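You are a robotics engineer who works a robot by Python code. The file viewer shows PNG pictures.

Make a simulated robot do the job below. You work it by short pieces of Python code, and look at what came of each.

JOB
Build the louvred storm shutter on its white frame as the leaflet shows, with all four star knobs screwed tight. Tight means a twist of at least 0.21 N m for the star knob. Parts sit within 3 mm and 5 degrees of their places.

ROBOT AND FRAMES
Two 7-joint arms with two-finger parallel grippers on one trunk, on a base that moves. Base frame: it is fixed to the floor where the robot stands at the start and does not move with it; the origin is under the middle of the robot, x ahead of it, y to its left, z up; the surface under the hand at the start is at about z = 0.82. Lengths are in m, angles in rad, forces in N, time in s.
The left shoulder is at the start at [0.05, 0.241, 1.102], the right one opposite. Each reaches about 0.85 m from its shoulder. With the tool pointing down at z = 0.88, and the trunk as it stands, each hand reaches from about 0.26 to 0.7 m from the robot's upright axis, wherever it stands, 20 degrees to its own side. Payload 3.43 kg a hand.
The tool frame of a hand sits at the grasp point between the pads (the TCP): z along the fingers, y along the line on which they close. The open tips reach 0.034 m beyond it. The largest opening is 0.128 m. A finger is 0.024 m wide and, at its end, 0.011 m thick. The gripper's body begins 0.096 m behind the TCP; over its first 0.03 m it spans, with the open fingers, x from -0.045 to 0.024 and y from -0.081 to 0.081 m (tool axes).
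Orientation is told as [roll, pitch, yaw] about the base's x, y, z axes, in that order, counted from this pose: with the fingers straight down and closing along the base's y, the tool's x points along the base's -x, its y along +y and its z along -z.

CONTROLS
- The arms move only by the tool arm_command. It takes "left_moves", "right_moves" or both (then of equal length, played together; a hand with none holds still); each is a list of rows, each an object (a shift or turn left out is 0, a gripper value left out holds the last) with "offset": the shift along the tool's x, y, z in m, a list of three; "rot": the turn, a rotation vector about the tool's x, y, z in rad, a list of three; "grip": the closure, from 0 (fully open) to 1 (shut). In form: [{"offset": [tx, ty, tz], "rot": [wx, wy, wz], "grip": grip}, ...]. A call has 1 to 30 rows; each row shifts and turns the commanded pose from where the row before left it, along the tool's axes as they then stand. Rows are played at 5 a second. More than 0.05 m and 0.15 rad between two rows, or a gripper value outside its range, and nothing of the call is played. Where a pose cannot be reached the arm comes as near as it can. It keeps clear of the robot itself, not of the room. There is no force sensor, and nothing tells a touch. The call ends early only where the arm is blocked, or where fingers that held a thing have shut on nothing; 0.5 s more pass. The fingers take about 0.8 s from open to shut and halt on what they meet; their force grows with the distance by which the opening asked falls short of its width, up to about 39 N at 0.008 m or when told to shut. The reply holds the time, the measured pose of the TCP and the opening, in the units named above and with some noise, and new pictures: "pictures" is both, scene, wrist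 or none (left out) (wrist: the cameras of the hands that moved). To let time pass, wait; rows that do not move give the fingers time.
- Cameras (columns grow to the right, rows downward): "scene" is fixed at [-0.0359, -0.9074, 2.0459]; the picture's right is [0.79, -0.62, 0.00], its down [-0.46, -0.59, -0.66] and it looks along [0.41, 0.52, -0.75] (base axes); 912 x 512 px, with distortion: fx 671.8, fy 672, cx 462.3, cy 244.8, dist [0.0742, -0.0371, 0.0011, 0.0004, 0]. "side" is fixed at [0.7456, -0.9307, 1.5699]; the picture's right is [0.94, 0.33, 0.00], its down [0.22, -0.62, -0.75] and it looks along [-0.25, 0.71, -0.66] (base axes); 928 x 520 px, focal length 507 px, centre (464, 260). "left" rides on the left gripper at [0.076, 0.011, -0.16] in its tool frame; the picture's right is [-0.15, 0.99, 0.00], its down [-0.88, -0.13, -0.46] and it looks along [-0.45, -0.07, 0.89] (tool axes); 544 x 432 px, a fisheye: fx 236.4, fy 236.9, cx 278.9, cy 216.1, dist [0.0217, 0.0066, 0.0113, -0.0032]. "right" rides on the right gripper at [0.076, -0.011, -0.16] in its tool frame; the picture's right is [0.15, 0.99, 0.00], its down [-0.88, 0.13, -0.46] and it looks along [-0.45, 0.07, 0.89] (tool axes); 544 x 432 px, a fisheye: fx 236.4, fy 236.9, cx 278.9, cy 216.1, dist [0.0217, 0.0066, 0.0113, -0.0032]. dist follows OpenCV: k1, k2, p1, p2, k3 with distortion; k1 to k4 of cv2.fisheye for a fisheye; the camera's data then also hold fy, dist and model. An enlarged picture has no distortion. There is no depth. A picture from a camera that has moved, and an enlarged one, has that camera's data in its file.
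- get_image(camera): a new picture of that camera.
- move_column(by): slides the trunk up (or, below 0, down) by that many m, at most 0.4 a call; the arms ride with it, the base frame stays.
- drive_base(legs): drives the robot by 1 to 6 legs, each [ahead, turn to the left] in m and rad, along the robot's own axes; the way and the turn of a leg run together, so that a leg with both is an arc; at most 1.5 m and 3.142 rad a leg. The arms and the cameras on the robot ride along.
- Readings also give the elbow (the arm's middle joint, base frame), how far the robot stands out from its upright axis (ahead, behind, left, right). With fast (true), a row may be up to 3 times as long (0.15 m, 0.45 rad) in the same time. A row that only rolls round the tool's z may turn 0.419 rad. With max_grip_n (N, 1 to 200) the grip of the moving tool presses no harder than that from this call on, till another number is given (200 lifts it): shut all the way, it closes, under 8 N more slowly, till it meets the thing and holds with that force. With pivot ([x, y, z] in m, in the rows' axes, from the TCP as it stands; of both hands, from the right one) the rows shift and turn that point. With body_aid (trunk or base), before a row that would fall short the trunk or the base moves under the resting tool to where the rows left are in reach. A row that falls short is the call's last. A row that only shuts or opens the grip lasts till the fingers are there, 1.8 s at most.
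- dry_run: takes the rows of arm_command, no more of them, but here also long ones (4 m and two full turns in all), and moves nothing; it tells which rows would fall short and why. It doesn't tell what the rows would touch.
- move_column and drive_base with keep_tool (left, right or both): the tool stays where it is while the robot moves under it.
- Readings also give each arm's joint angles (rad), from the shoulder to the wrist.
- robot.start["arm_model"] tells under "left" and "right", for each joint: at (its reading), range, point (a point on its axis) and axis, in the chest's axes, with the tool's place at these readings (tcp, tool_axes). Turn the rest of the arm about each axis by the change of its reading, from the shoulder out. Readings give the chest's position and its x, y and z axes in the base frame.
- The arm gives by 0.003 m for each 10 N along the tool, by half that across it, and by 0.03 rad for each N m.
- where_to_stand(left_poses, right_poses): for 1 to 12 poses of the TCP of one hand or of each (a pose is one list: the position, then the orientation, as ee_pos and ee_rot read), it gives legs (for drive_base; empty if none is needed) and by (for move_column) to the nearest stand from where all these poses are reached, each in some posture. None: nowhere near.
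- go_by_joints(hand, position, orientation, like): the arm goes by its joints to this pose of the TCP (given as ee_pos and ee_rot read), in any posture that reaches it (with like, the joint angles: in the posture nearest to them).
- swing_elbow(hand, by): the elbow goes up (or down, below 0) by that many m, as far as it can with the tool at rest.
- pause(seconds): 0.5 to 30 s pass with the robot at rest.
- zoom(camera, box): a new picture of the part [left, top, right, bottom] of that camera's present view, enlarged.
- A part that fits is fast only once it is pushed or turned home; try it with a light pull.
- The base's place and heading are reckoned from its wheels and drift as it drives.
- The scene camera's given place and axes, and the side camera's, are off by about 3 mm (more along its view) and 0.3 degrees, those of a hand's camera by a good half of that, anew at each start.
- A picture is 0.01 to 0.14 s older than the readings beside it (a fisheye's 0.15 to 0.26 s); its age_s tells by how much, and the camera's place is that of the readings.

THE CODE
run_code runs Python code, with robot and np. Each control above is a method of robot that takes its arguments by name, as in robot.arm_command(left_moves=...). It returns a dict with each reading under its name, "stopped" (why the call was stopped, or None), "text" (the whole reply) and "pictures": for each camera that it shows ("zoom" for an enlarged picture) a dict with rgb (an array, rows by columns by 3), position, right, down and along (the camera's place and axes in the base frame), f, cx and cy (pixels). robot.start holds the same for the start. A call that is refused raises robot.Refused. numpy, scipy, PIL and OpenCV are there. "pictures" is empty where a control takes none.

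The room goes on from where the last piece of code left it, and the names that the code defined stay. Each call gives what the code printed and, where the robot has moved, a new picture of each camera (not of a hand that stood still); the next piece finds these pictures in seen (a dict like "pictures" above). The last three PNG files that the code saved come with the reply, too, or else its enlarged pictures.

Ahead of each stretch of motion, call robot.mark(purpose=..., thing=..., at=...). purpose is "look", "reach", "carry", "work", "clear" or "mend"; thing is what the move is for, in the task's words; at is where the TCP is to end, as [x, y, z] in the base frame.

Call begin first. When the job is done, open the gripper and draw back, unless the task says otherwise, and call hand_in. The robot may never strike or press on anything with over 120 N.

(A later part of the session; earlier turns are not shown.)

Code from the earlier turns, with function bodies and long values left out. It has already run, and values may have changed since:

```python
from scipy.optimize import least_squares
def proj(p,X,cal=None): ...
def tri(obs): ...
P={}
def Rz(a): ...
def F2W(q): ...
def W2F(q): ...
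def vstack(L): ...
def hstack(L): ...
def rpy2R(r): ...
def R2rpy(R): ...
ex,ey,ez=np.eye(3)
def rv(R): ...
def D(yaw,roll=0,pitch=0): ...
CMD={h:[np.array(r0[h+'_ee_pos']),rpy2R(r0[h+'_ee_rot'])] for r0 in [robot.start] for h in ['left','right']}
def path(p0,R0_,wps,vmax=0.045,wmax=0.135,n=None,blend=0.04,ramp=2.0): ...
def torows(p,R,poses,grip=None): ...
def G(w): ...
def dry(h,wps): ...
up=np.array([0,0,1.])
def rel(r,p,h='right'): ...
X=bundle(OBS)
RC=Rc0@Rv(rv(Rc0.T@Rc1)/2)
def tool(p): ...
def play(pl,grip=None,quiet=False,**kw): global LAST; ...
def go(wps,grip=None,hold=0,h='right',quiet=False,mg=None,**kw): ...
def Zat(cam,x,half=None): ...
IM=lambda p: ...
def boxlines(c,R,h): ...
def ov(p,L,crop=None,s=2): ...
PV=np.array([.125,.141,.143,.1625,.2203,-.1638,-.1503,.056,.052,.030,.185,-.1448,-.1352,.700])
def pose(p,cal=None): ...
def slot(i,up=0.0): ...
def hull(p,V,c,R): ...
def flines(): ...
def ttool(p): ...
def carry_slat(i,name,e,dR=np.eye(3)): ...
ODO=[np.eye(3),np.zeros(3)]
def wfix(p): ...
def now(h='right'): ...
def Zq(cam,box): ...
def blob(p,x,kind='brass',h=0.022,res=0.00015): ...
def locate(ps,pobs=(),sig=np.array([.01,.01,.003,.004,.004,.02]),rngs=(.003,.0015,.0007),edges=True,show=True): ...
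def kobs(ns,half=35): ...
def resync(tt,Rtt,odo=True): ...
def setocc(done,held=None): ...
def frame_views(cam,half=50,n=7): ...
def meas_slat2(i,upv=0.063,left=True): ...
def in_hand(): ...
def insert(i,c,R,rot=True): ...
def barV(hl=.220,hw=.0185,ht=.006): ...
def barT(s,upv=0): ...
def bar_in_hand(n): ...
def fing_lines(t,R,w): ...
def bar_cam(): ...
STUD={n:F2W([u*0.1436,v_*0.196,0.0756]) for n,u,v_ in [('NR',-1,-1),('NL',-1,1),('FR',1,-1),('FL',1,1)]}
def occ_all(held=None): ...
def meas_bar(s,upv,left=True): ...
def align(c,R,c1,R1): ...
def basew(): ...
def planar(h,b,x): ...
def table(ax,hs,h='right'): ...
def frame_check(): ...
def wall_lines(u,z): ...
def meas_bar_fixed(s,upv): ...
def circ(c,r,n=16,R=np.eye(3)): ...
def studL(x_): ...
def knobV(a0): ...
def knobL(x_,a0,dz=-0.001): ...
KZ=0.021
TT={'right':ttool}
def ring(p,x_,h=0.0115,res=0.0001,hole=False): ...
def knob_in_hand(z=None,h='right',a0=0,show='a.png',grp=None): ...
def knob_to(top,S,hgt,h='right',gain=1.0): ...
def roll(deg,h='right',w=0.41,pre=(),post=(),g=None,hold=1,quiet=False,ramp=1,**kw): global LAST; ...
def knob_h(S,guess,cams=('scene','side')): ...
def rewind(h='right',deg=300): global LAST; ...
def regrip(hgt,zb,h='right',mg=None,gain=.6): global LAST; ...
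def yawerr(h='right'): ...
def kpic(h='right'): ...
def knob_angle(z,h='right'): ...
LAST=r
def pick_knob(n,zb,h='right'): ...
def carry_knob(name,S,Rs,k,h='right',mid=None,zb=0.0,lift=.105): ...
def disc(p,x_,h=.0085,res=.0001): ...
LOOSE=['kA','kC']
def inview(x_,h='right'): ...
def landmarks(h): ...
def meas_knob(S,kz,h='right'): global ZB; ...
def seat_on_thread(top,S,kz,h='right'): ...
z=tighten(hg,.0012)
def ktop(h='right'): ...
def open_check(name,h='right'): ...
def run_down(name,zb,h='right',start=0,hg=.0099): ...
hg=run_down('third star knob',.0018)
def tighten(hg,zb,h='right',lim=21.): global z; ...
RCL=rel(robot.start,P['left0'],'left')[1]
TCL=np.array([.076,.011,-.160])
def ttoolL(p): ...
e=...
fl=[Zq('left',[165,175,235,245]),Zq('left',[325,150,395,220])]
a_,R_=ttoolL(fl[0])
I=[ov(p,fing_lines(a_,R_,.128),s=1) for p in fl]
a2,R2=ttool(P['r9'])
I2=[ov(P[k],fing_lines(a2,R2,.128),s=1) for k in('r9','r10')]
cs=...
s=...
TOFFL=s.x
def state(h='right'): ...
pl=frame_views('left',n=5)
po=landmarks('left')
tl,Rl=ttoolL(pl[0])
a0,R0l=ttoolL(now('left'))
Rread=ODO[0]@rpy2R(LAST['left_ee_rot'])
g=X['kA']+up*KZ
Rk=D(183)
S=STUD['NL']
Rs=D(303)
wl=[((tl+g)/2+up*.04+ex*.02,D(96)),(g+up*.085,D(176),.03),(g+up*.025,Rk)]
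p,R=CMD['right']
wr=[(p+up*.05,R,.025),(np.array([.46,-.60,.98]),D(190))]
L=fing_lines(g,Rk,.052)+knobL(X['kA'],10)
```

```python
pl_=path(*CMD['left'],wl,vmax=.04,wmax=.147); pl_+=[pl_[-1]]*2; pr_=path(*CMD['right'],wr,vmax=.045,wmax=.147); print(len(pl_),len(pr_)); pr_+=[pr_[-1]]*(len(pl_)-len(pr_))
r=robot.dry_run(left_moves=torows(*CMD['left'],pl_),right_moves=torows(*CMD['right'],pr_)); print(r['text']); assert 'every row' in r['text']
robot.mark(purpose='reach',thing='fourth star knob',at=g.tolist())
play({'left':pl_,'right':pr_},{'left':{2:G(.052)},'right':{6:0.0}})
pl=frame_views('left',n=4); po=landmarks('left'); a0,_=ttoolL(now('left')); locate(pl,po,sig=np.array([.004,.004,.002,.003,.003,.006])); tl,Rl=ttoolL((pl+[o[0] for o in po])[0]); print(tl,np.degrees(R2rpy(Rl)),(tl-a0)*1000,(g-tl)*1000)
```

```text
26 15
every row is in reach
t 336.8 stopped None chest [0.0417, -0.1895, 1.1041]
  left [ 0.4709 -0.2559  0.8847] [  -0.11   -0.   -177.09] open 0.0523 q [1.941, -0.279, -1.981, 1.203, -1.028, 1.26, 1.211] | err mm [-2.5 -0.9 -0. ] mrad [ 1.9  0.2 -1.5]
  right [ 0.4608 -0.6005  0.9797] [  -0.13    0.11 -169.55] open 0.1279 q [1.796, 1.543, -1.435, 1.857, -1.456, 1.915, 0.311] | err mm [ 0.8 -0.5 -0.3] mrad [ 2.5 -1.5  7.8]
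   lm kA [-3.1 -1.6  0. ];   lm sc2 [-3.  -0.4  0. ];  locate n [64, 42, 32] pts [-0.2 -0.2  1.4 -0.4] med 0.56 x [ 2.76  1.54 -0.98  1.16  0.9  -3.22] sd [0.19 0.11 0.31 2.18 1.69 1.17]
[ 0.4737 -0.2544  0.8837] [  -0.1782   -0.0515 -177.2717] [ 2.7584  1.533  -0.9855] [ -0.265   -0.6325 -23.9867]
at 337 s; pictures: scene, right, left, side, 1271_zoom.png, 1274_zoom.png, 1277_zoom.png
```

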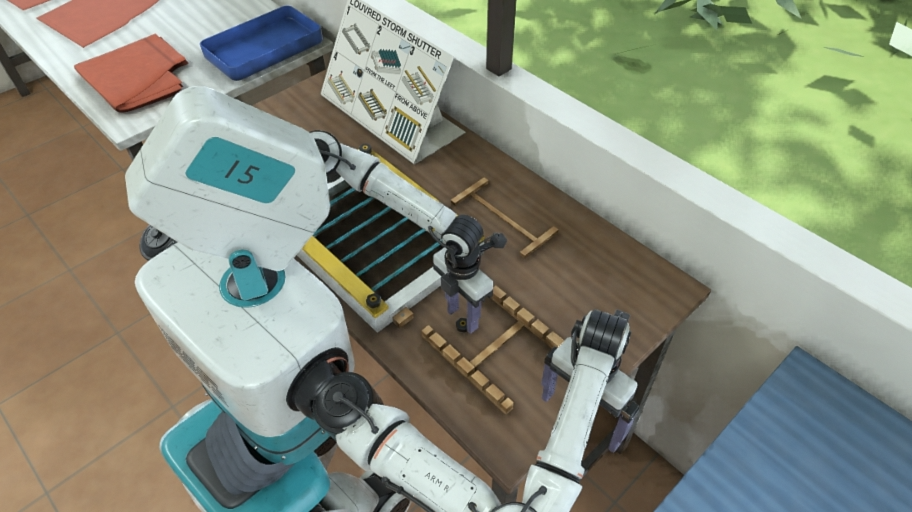

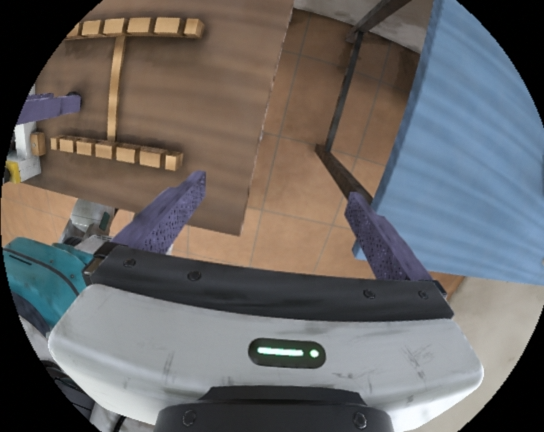

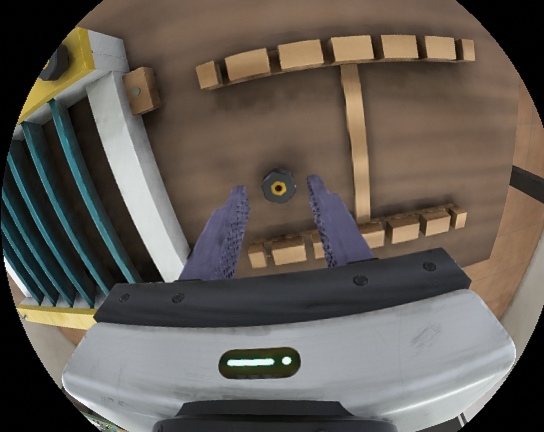

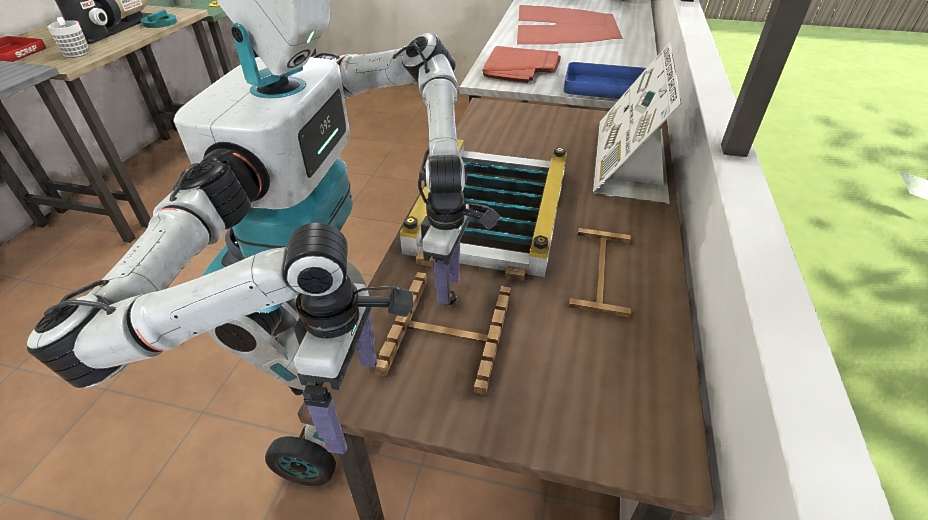

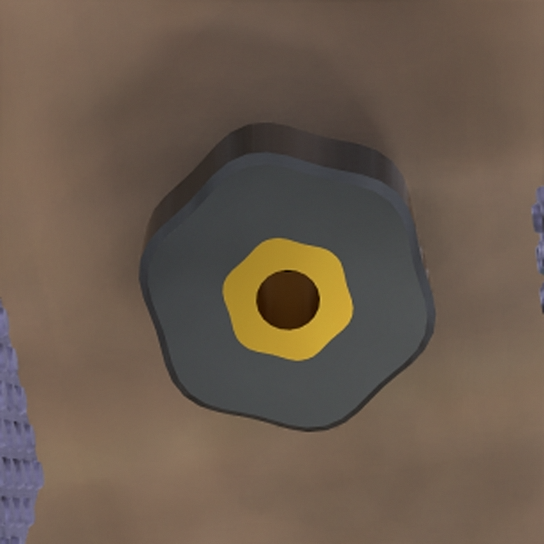

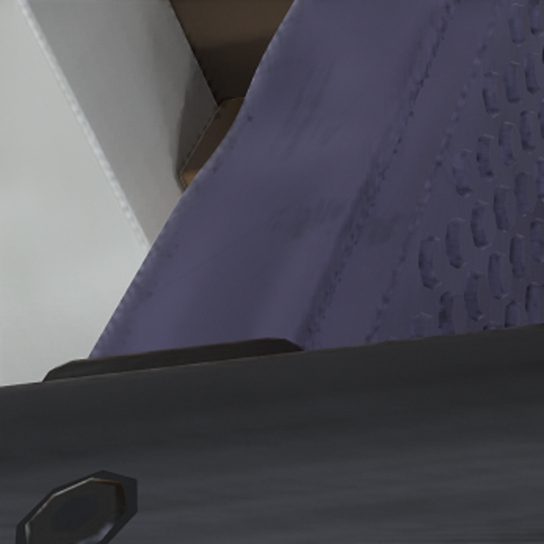

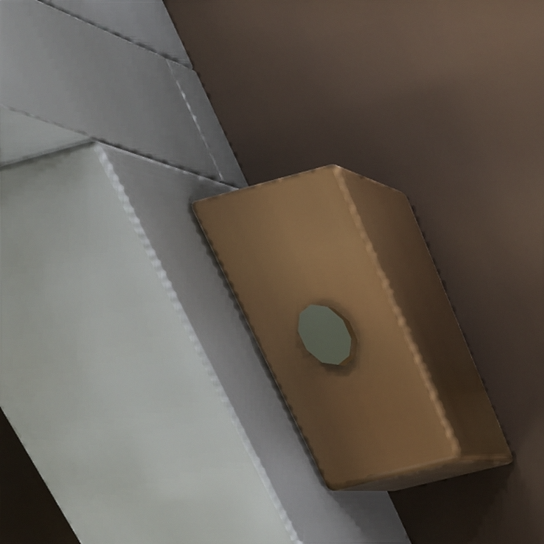

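```python
import inspect
print(CMD['left'][0], g, tl, S)
print(state('left'))
```

```text
[ 0.4734 -0.255   0.8848] [ 0.4734 -0.255   0.8598] [ 0.4737 -0.2544  0.8837] [0.2986 0.2654 0.8969]
  left [ 0.4709 -0.2559  0.8847] [  -0.11   -0.   -177.09] open 0.0523 q [1.941, -0.279, -1.981, 1.203, -1.028, 1.26, 1.211] | err mm [-2.5 -0.9 -0. ] mrad [ 1.9  0.2 -1.5]
(array([ 0.4709, -0.2559,  0.8847]), array([[ 0.9987,  0.0508, -0.0001],
       [ 0.0508, -0.9987,  0.0019],
       [-0.0001, -0.0019, -1.    ]]))
at 337 s; pictures: none, as the robot has not moved
```

```python
robot.mark(purpose='reach',thing='fourth star knob',at=g.tolist())
go([(CMD['left'][0]+(g-tl)+up*.0015, Rk)],h='left',hold=2,vmax=.015)
k=pick_knob('kA',-0.001,'left'); kz=k[2]; LOOSE[:]=[]
print(k, LAST['left_opening'])
```

```text
t 338.1 stopped None chest [0.0417, -0.1895, 1.1041]
  left [ 0.4711 -0.2577  0.8622] [  -0.15    0.04 -177.15] open 0.0523 q [1.902, -0.293, -2.009, 1.199, -1.051, 1.225, 1.218] | err mm [-2.  -2.1 -0.1] mrad [ 2.6 -0.5 -2.7]
  knob in tool [ 0.14 -0.47 22.43]
t 339.9 stopped None chest [0.0417, -0.1895, 1.1041]
  left [ 0.4713 -0.2573  0.8605] [  -0.05    0.02 -176.72] open 0.0281 q [1.901, -0.291, -2.012, 1.199, -1.051, 1.222, 1.223] | err mm [-2.  -2.  -0.5] mrad [ 0.9 -0.3  5. ]
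  knob in tool [-0.86  0.06 20.73]
[-0.0009  0.0001  0.0207] 0.0281
at 340 s; pictures: scene, left, side, a.png
```

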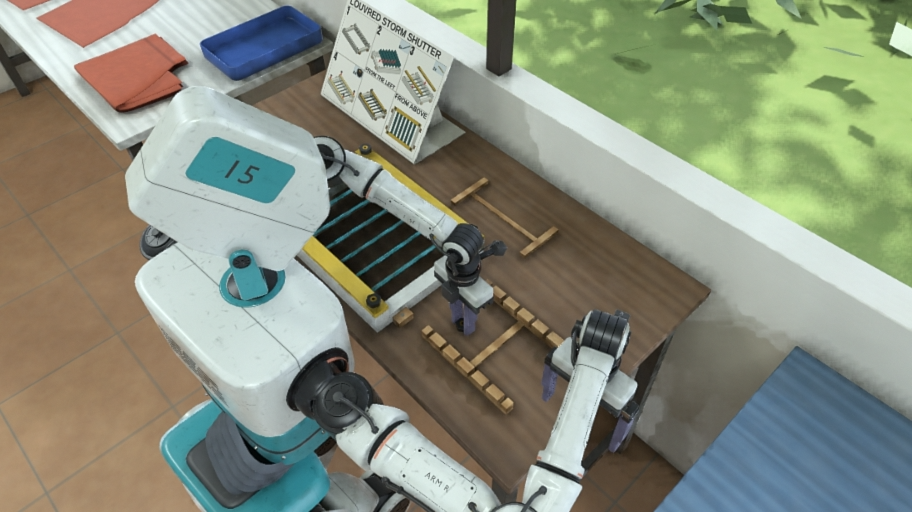

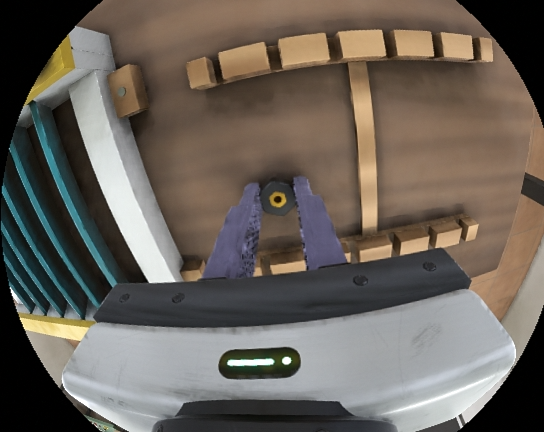

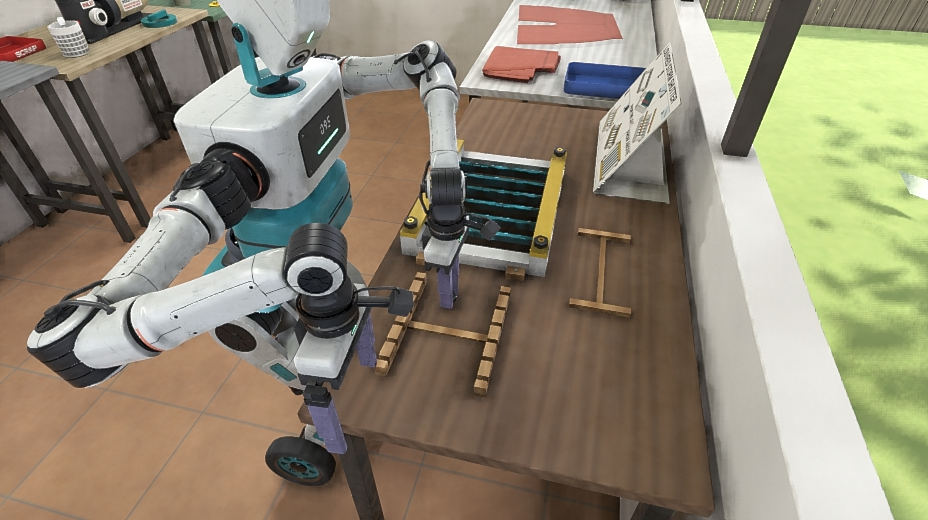

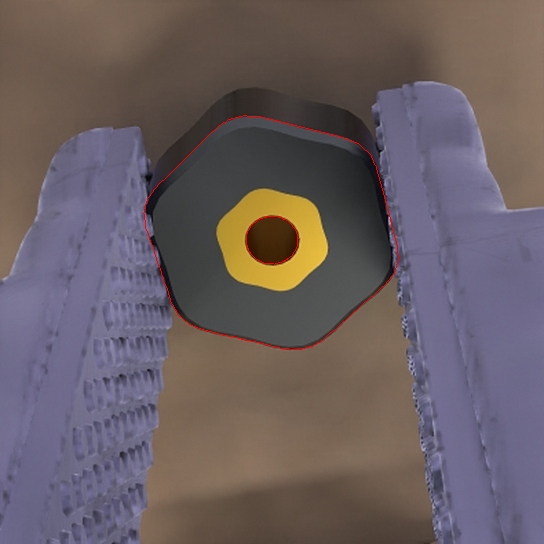

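```python
p,R=CMD['left']
wps=[(p+up*.105,R,.035),(S+up*(k[2]+.018+.03),Rs,.02),(S+up*(k[2]+.018+.006)-Rs@[k[0],k[1],0],Rs)]
ps=path(p,R,wps,vmax=.04,wmax=.147)
for q in ps: print(np.round(q[0],3))
print(len(ps))
print(dry('left',[(w[0],w[1]) for w in wps]))
```

```text
[ 0.473 -0.255  0.874]
[ 0.473 -0.255  0.901]
[ 0.473 -0.254  0.941]
[ 0.464 -0.229  0.966]
[ 0.452 -0.192  0.966]
[ 0.44  -0.156  0.966]
[ 0.428 -0.119  0.966]
[ 0.415 -0.083  0.966]
[ 0.403 -0.046  0.966]
[ 0.391 -0.01   0.966]
[0.379 0.027 0.966]
[0.366 0.063 0.966]
[0.354 0.1   0.966]
[0.342 0.136 0.966]
[0.33  0.172 0.966]
[0.318 0.209 0.966]
[0.305 0.245 0.966]
[0.298 0.266 0.955]
[0.298 0.266 0.942]
19
every row is in reach
{'stopped': None, 'text': 'every row is in reach', 'every row is in reach': '', 'pictures': {}}
at 340 s; pictures: scene, side
```

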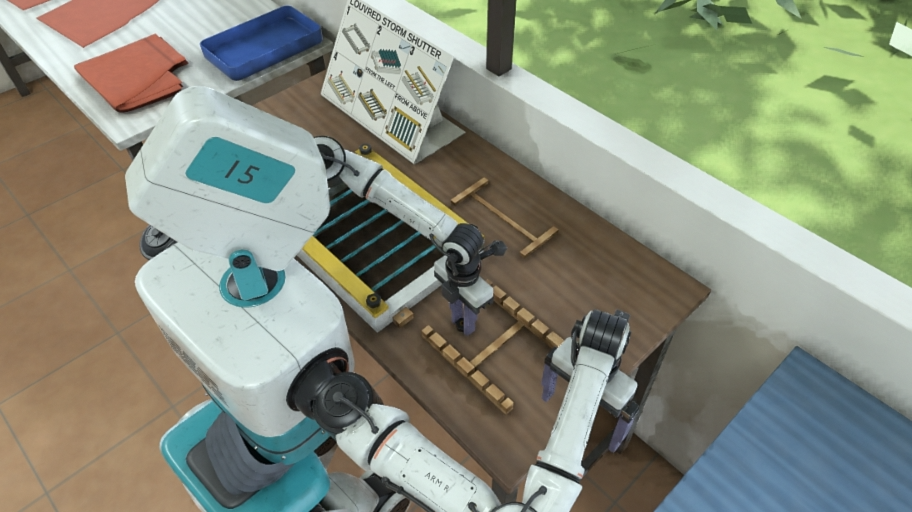

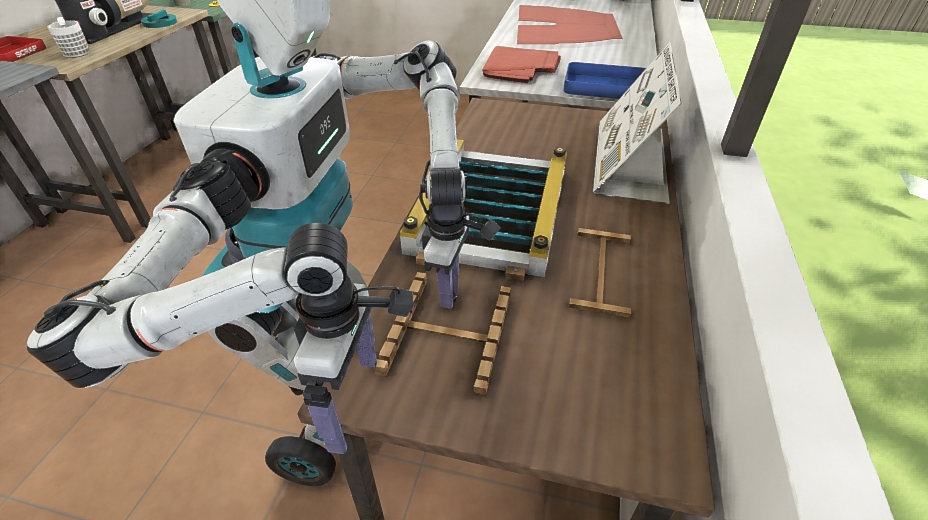

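```python
carry_knob('fourth star knob',S,Rs,k,h='left')
print(LAST['text'])
top,Rtt=meas_knob(S,kz,'left'); print('ZB',ZB)
```

```text
t 344.2 stopped None chest [0.0417, -0.1883, 1.1034]
  left [0.2965 0.2642 0.9407] [ -0.05   0.18 -56.77] open 0.0281 q [2.429, 1.569, -2.173, 2.152, -1.429, 1.785, 2.59] | err mm [-1.6 -2.  -0.9] mrad [2.2 2.5 4. ]
time: 344.2
left_ee_pos: [0.2964, 0.2613, 0.9402]
left_ee_rot: [0.002, 0.003, -0.987]
left_opening: 0.0281
left_joint angles: [2.429, 1.569, -2.173, 2.152, -1.429, 1.785, 2.59]
left_elbow: [0.0218, 0.3683, 1.1088]
right_ee_pos: [0.464, -0.6035, 0.9802]
right_ee_rot: [-0.003, 0.001, -2.955]
right_opening: 0.1279
right_joint angles: [1.794, 1.543, -1.436, 1.857, -1.457, 1.911, 0.311]
right_elbow: [0.2038, -0.7202, 1.1105]
left joints allow a turn about the tool's z of: [5.585, -0.349]
trunk travel left (down, up): [-0.275, 0.126]
robot x, y, heading: [0.0419, -0.1883, 0.165]
stands out: [0.45, 0.28, 0.612, 0.606]
chest position: [0.0417, -0.1883, 1.1034]
chest axes: [[0.9869, 0.1613, 0.0], [-0.1613, 0.9869, -0.0001], [0.0, 0.0001, 1.0]]
   lm sc3 [-1.6 -1.8  0. ];   lm sc4 [-2.1 -1.6  0. ];  locate n [80, 54, 24] pts [ 0.8 -1.4  0.2 -1.9] med 0.35 x [ 1.28  2.08  2.33 -1.56  3.82 -2.85] sd [0.16 0.29 0.65 2.53 2.2  0.66]
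  knob in tool [-0.84  0.08 20.73]
  wrist: knob top - stud [-0.41  0.17 25.41] tilt [-6.4  0.6]
   side [ 2.4  -7.7  25.41]
  fused [-0.23 -0.61 21.91]
ZB 0.0023302658138614207
at 344 s; pictures: scene, left, side, a.png
```

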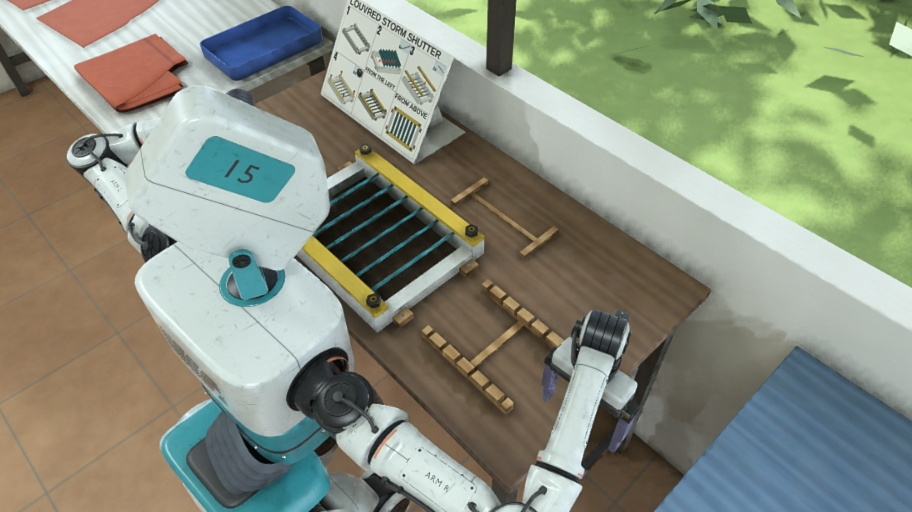

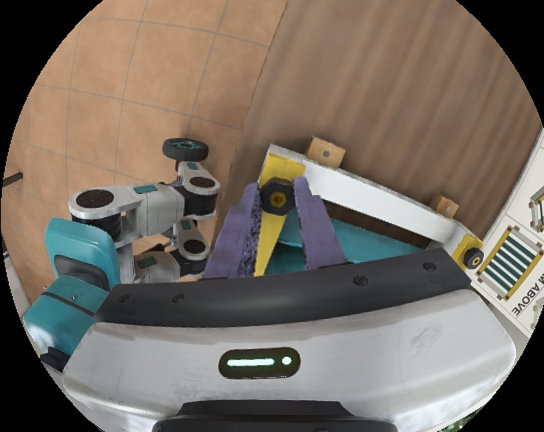

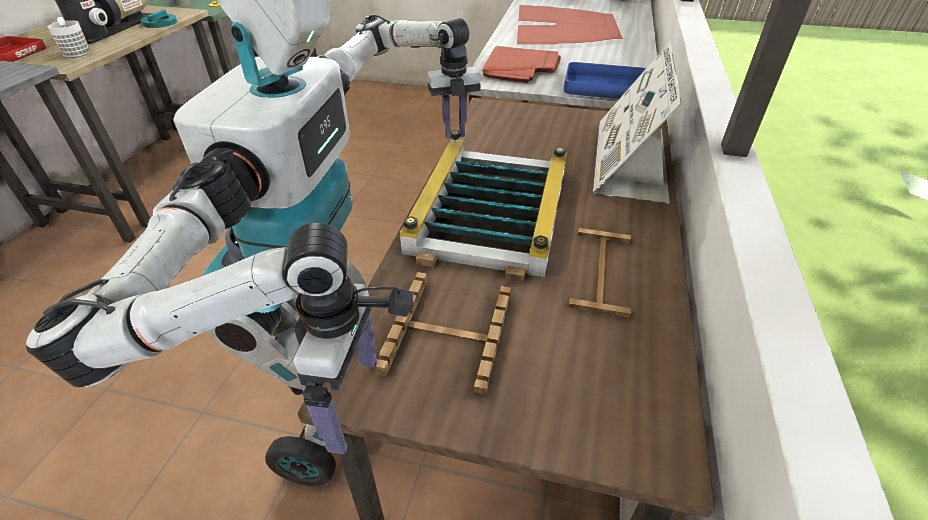

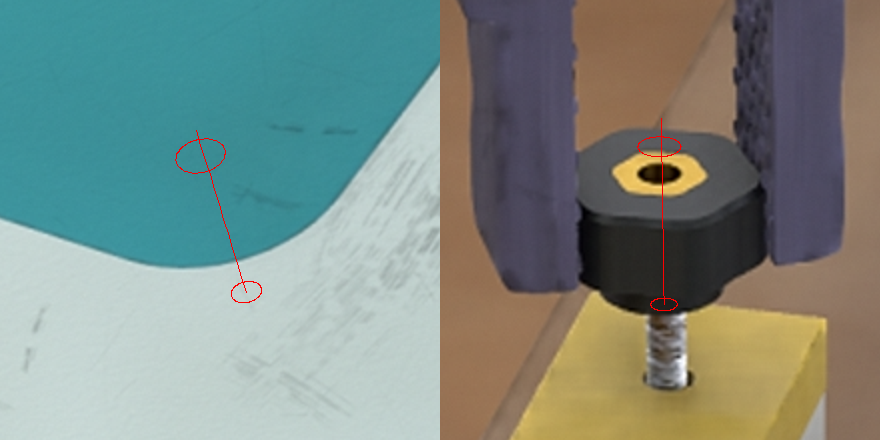

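```python
h='left'
occ_all(); ps=frame_views(h,n=7); po=landmarks(h)
locate(ps,po,sig=np.array([.004,.004,.002,.003,.003,.006]),rngs=(.003,.0015,.0007)); gname=ps[0]['grp']
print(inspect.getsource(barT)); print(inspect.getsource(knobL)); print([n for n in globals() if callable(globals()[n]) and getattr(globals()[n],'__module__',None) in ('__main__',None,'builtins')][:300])
pw=Zq(h,[235,125,355,245]); pw['grp']=gname
IM(pw).save('a.png')
psd=Zat('side',S+up*.01,50); IM(psd).save('b.png')
```

```text
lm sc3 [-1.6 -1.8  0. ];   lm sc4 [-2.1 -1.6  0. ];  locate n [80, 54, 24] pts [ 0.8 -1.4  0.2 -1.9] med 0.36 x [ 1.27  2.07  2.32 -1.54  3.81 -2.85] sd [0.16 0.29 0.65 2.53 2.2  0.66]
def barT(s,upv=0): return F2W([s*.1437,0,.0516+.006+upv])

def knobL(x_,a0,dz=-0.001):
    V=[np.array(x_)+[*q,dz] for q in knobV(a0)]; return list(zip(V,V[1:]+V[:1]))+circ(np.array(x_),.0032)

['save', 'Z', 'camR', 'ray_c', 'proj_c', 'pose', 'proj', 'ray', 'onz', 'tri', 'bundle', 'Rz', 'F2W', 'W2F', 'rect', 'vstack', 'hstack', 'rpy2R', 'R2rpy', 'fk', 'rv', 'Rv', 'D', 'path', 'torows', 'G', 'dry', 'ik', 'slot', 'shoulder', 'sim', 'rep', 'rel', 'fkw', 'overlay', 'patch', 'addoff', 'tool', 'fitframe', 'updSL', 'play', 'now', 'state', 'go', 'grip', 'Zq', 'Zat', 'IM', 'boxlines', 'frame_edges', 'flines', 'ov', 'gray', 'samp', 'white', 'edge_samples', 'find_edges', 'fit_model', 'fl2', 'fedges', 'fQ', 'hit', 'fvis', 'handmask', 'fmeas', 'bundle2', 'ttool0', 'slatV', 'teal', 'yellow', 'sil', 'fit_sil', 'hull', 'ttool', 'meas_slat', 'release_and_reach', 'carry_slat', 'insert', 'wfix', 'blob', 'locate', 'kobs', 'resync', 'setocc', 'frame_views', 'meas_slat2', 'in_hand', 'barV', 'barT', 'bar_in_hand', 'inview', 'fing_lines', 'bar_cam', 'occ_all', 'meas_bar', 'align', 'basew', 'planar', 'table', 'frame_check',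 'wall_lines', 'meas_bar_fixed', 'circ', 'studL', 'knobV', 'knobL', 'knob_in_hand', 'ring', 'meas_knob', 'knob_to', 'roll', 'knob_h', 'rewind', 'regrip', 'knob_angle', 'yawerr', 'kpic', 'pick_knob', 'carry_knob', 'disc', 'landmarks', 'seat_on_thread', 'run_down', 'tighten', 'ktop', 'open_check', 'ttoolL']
at 344 s; pictures: a.png, b.png
```

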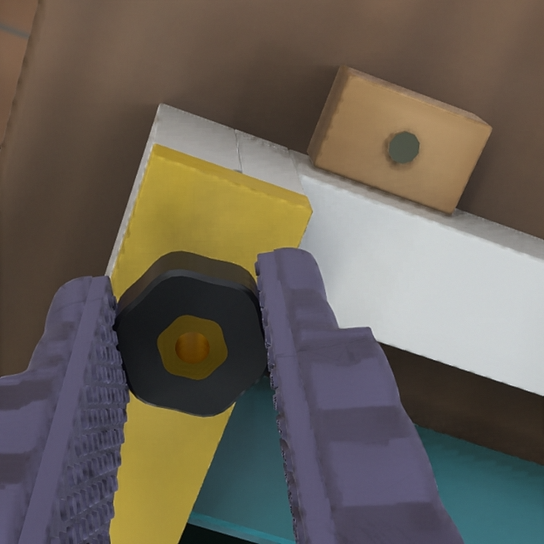

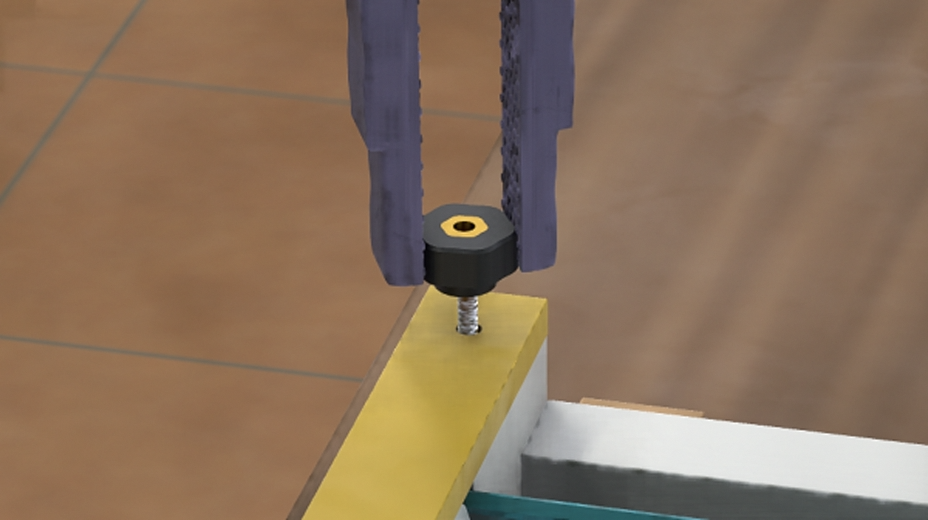

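```python
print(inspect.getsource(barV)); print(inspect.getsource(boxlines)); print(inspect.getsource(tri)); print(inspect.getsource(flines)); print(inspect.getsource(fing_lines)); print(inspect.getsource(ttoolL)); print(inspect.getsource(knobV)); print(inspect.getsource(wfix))
print(W2F(S), PV)
pk=Zq(h,[238,165,318,245]); pk['grp']=gname
a,R_=TT[h](pk); b=ring(pk,a+R_@[0,0,kz]); uvw=proj(pk,b)[0]
bs=ring(psd,S+up*.021,hole=True); uvs=proj(psd,bs)[0]
s=least_squares(lambda x:np.r_[(proj(pk,x)[0]-uvw),(proj(psd,x)[0]-uvs)],b,x_scale=1e-3)
print('tri top-S',(s.x-S)*1000,s.fun,'in tool',R_.T@(s.x-a)*1000)
print('hole pred',proj(psd,S-up*.0122))
```

```text
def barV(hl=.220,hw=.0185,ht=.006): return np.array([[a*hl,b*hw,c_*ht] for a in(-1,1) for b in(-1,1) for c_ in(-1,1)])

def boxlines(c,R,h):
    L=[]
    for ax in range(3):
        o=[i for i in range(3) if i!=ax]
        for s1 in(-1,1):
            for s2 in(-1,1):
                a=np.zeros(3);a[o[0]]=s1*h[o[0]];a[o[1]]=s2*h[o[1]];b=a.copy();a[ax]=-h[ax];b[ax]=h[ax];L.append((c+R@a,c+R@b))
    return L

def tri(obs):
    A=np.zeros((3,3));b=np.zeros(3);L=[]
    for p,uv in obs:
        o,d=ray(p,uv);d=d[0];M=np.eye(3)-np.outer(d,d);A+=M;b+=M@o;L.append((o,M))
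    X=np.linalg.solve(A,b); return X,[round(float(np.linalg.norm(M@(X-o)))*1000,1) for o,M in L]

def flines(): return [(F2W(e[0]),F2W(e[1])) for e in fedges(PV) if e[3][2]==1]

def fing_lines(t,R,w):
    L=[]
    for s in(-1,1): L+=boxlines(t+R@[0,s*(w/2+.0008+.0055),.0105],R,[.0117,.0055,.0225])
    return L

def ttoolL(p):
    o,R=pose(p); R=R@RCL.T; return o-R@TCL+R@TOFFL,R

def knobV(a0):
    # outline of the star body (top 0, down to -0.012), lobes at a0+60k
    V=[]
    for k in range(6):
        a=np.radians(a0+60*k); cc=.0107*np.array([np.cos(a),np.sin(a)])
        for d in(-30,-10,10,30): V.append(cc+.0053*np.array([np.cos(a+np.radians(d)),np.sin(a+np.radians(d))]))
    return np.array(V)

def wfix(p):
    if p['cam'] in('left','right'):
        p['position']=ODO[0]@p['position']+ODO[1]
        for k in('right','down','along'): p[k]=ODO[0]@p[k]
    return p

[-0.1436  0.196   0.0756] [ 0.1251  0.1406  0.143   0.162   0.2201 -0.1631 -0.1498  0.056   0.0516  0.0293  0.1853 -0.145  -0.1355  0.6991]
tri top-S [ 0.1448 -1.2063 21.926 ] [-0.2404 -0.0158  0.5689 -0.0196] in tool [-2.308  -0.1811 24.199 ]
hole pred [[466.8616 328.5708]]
at 344 s; pictures: 1328_zoom.png
```

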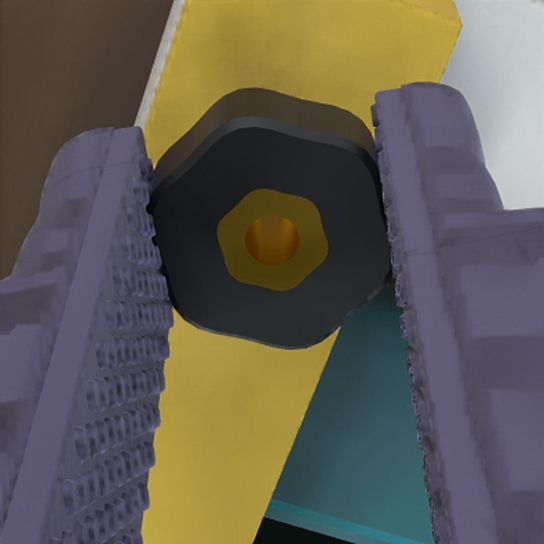

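```python
Rf=np.column_stack([F2W([1,0,0])-F2W([0,0,0]),F2W([0,1,0])-F2W([0,0,0]),up])
BL=boxlines(barT(-1),Rf,[.0185,.220,.006])
topT=s.x
L=BL+flines()+knobL(topT,np.degrees(R2rpy(R_)[2])+7)+circ(S,.002)
ov(pw,L,s=2).save('a.png')
ov(psd,L+fing_lines(a,R_,.0281)+circ(S-up*.012,.0035),s=2).crop((500,200,1400,900)).save('b.png')
hstack([ov(pk,knobL(topT,np.degrees(R2rpy(R_)[2])+7),(topT,400),s=3),ov(pk,knobL(b,np.degrees(R2rpy(R_)[2])+7),(b,400),s=3)]).save('c.png')
```

```text
at 344 s; pictures: a.png, b.png, c.png
```

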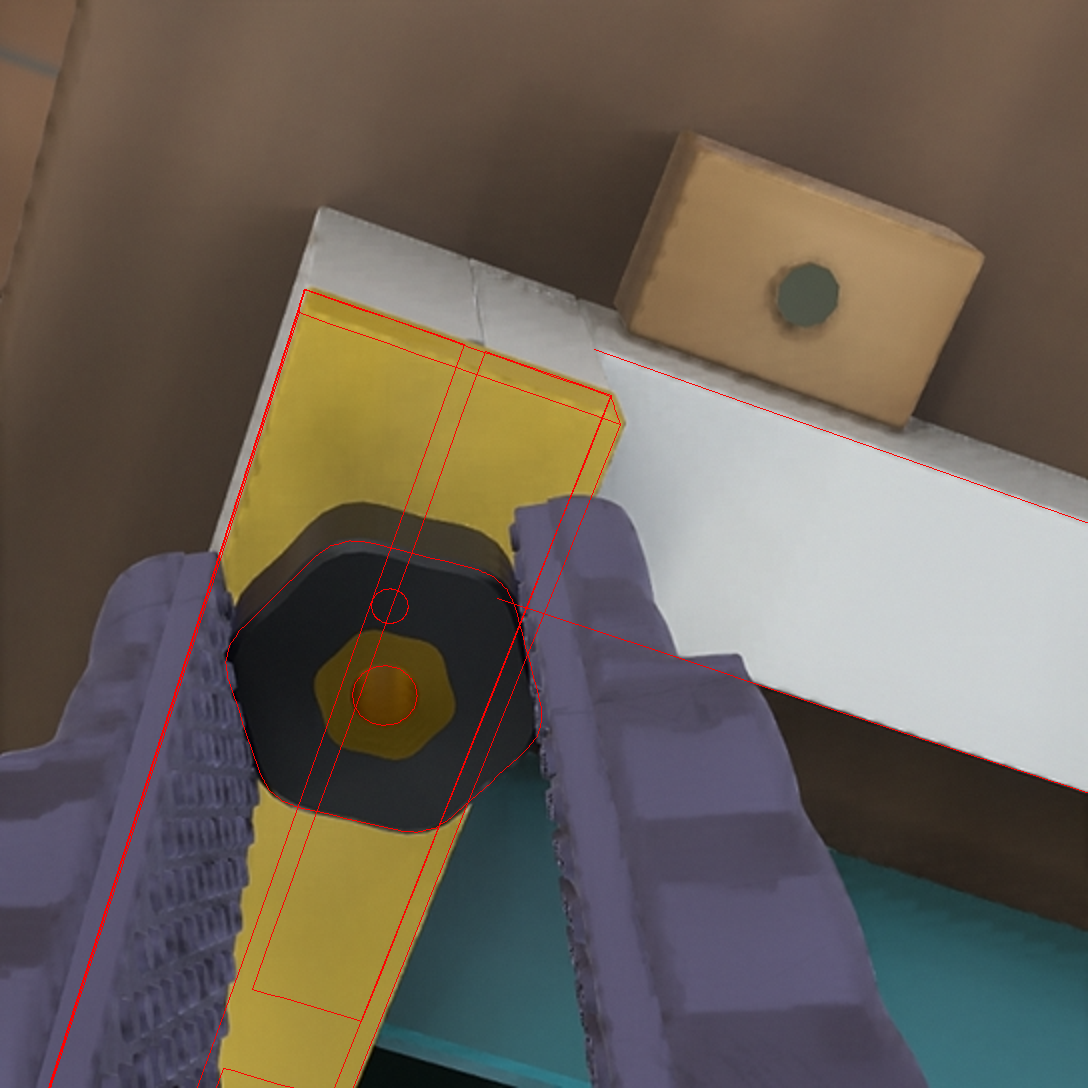

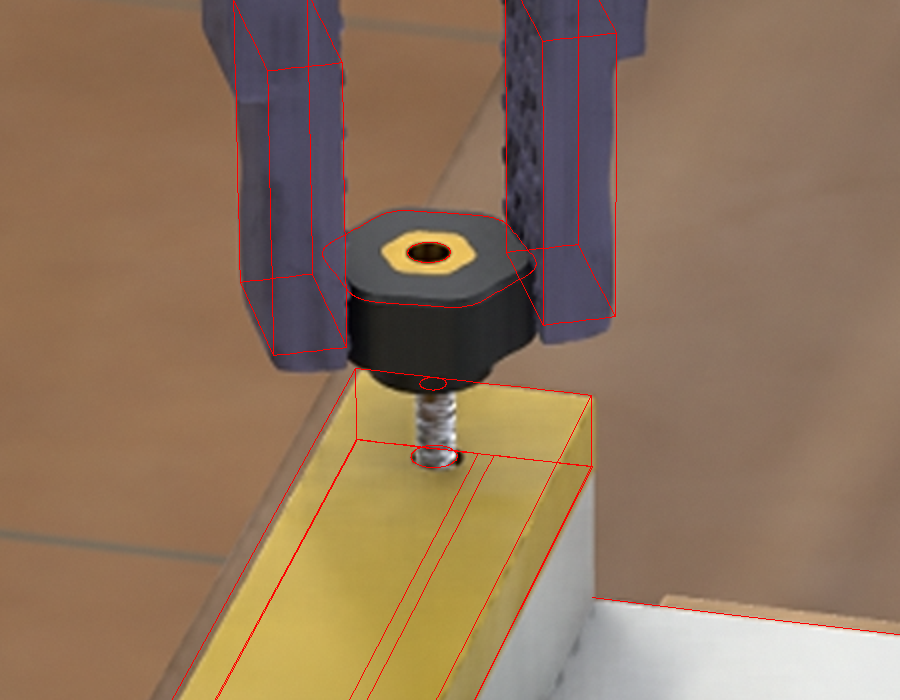

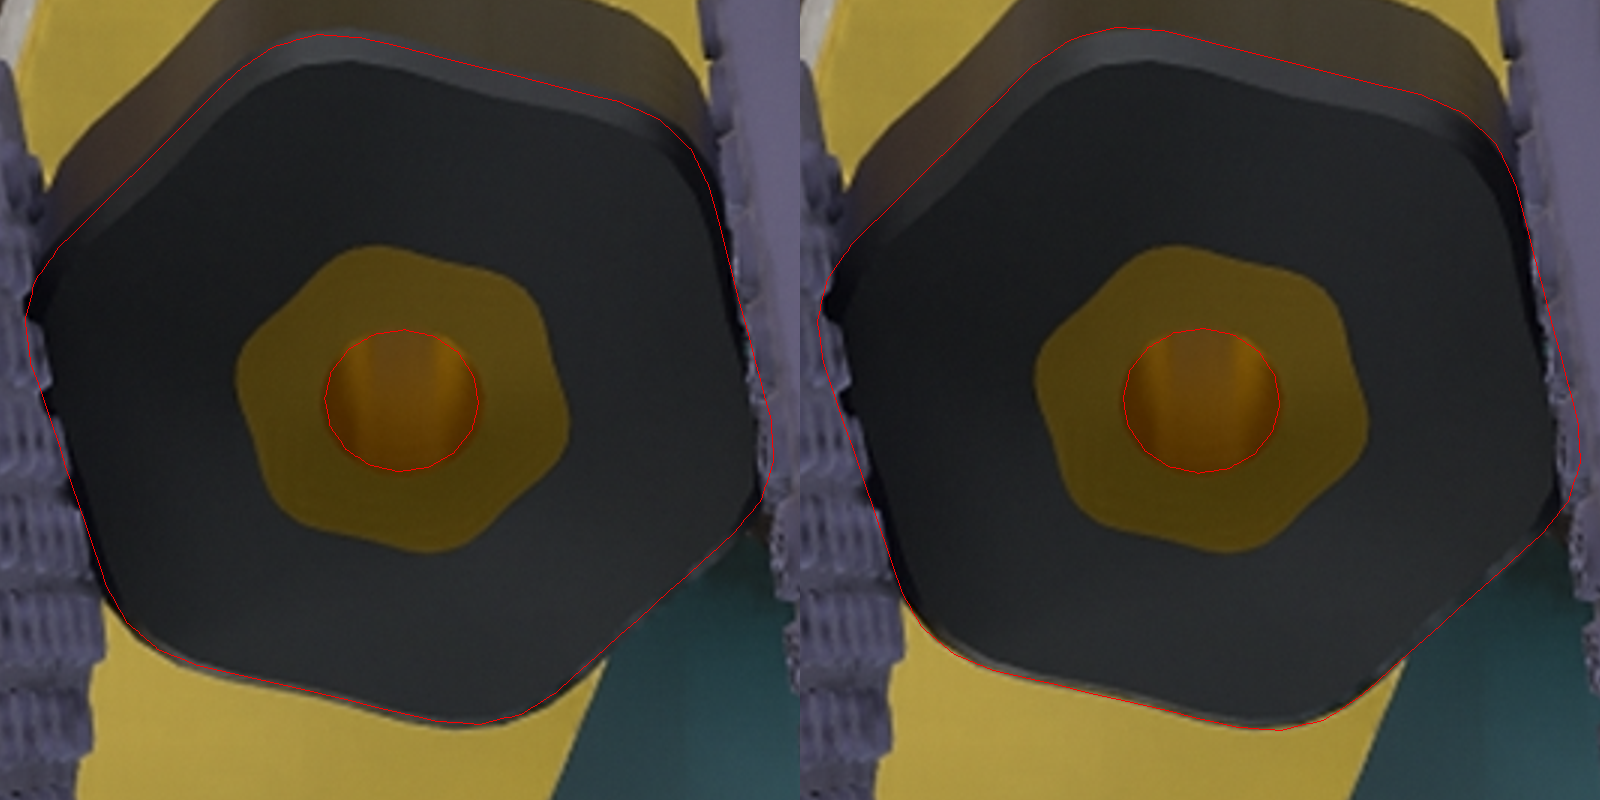

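```python
def meas_knob2(S,kz,h='left'):
    global ZB
    occ_all(); ps=frame_views(h,n=5); po=landmarks(h); a0=TT[h](now(h))[0]
    locate(ps,po,sig=np.array([.004,.004,.001,.003,.003,.006]),rngs=(.003,.0015,.0007))
    pk=Zq(h,[238,165,318,245]); pk['grp']=ps[0]['grp']; a,R_=TT[h](pk); b=ring(pk,a+R_@[0,0,kz]); uvw=proj(pk,b)[0]
    psd=Zat('side',S+up*.01,50); bs=ring(psd,b-up*.002,hole=True); uvs=proj(psd,bs)[0]
    s=least_squares(lambda x:np.r_[(proj(pk,x)[0]-uvw),(proj(psd,x)[0]-uvs)],b,x_scale=1e-3); top=s.x
    ZB=top[2]+kz-a0[2]
    print('  tri top-S',np.round((top-S)*1000,2),'res',np.round(s.fun,1),'in tool',np.round(R_.T@(b-a)*1000,2),'ZB',round(ZB*1000,2))
    hstack([ov(psd,circ(top,.0032)+circ(S,.002)+[(S,S+up*.03)],(top-up*.012,272),2),IM(pk)]).save('a.png')
    return top
robot.mark(purpose='carry',thing='fourth star knob',at=(S+up*(kz+.010)).tolist())
S2=S+np.array([.0002,0,0])
knob_to(topT,S2,.0188,'left',gain=.8); top=meas_knob2(S,kz)
```

```text
t 344.9 stopped None chest [0.0418, -0.1884, 1.1034]
  left [0.2977 0.2653 0.9376] [  0.06   0.2  -56.89] open 0.0281 q [2.423, 1.571, -2.176, 2.15, -1.436, 1.778, 2.585] | err mm [-0.4 -1.8 -0.8] mrad [3.5 1.1 1.9]
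   lm sc3 [-0.4 -1.4  0. ];   lm sc4 [-0.3 -1.3  0. ];  locate n [77, 21] pts [ 0.6 -1.1  0.2 -1.7] med 0.71 x [ 0.29  1.55  1.06 -1.53  2.26 -1.8 ] sd [0.16 0.29 0.64 2.75 2.16 0.72]
  tri top-S [ 0.28 -0.11 18.7 ] res [ 0.1  0.  -0.3  0. ] in tool [-0.85  0.09 20.73] ZB -1.34
at 345 s; pictures: scene, side, a.png
```

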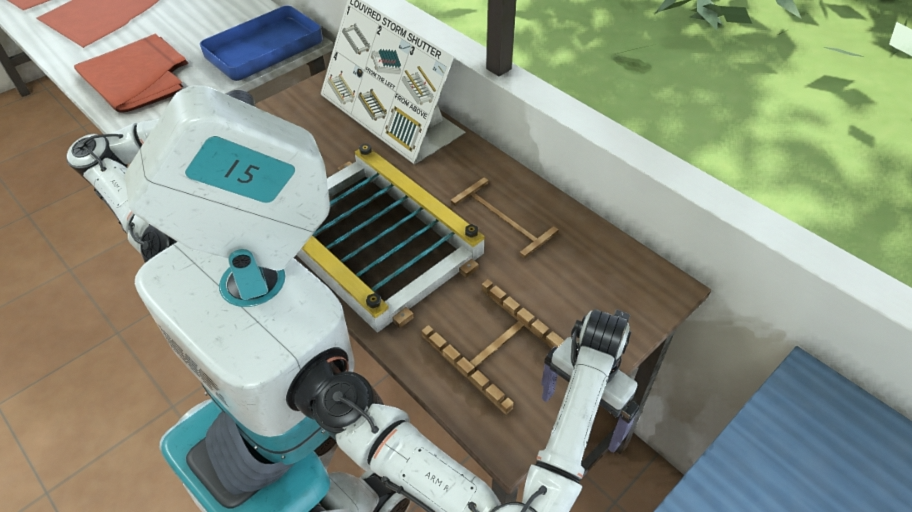

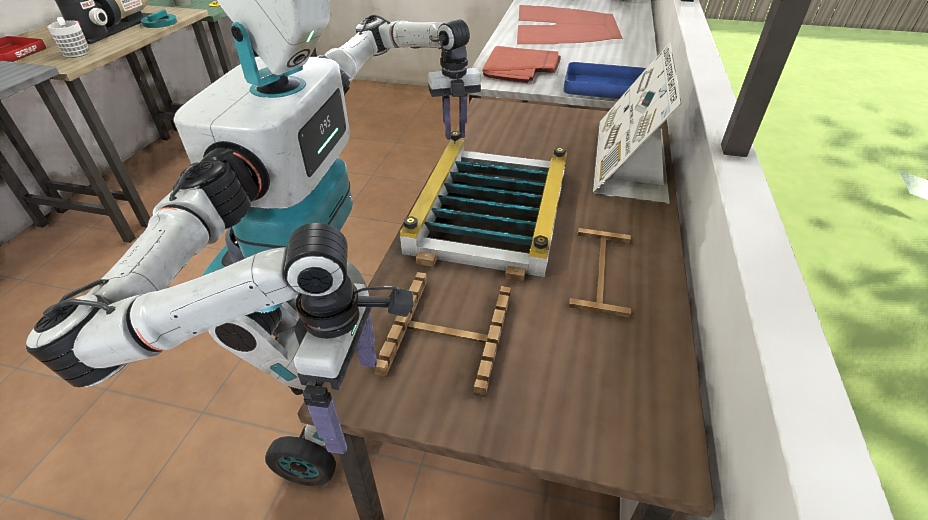

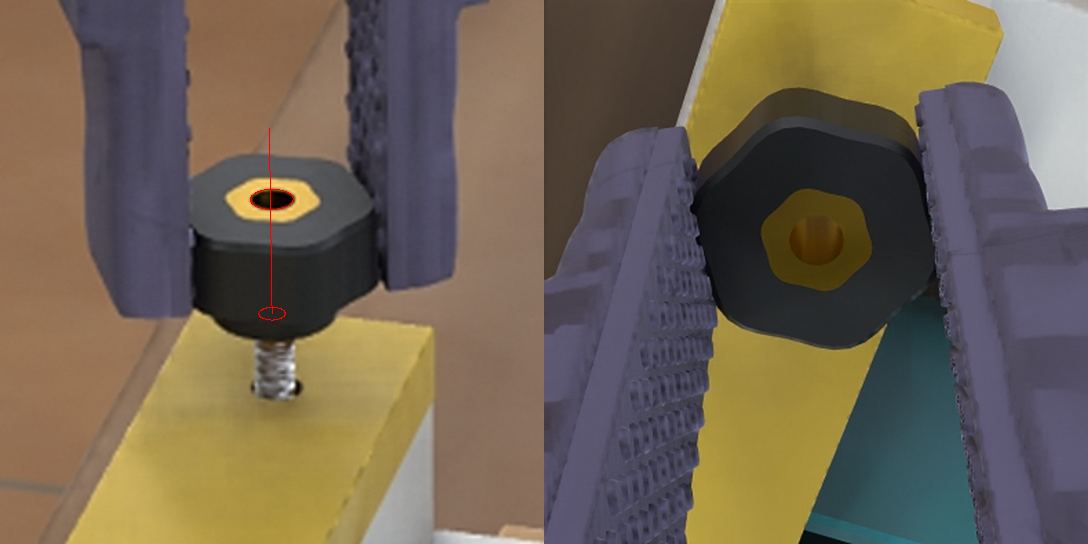

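```python
knob_to(top,S2,.0140,'left',gain=.6); top=meas_knob2(S,kz)
assert (top-S)[2]<.0155
knob_to(top,S2,.0084,'left',gain=.5); top=meas_knob2(S,kz)
print(knob_h(S,.0099), yawerr('left'))
```

```text
t 345.8 stopped None chest [0.0418, -0.1884, 1.1034]
  left [0.2984 0.2669 0.9329] [  0.03   0.18 -56.73] open 0.0281 q [2.414, 1.574, -2.18, 2.15, -1.445, 1.77, 2.581] | err mm [ 0.4 -0.2 -0.9] mrad [3.  1.3 4.8]
   lm sc3 [-0.1 -0.3  0. ];   lm sc4 [-0.4  0.4  0. ];  locate n [75, 20] pts [ 0.6 -1.1  0.2 -1.7] med 0.73 x [-0.24  0.65  1.31 -1.6   1.85 -5.06] sd [0.15 0.28 0.64 2.75 2.15 0.74]
  tri top-S [ 0.4   0.86 14.94] res [ 0.2  0.  -0.4  0. ] in tool [-0.85  0.08 20.73] ZB -0.32
t 346.7 stopped None chest [0.0415, -0.1886, 1.1035]
  left [0.2982 0.2663 0.9292] [  0.1    0.16 -56.79] open 0.0281 q [2.402, 1.58, -2.183, 2.157, -1.457, 1.758, 2.581] | err mm [ 0.2 -0.4  2. ] mrad [3.3 0.1 3.6]
   lm sc3 [ 0.5 -0.8  0. ];   lm sc4 [ 1.  -0.2  0. ];  locate n [74, 20] pts [ 0.6 -1.2  0.1 -1.6] med 0.64 x [-0.55  1.06  0.8  -1.68  3.47 -4.43] sd [0.14 0.27 0.6  2.71 2.06 0.72]
  tri top-S [-0.06  0.39  9.73] res [ 0.1  0.  -0.3  0. ] in tool [-0.75  0.1  20.73] ZB -1.86
{'side': 9.93} 3.599387929483177
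at 347 s; pictures: scene, left, side, a.png
```

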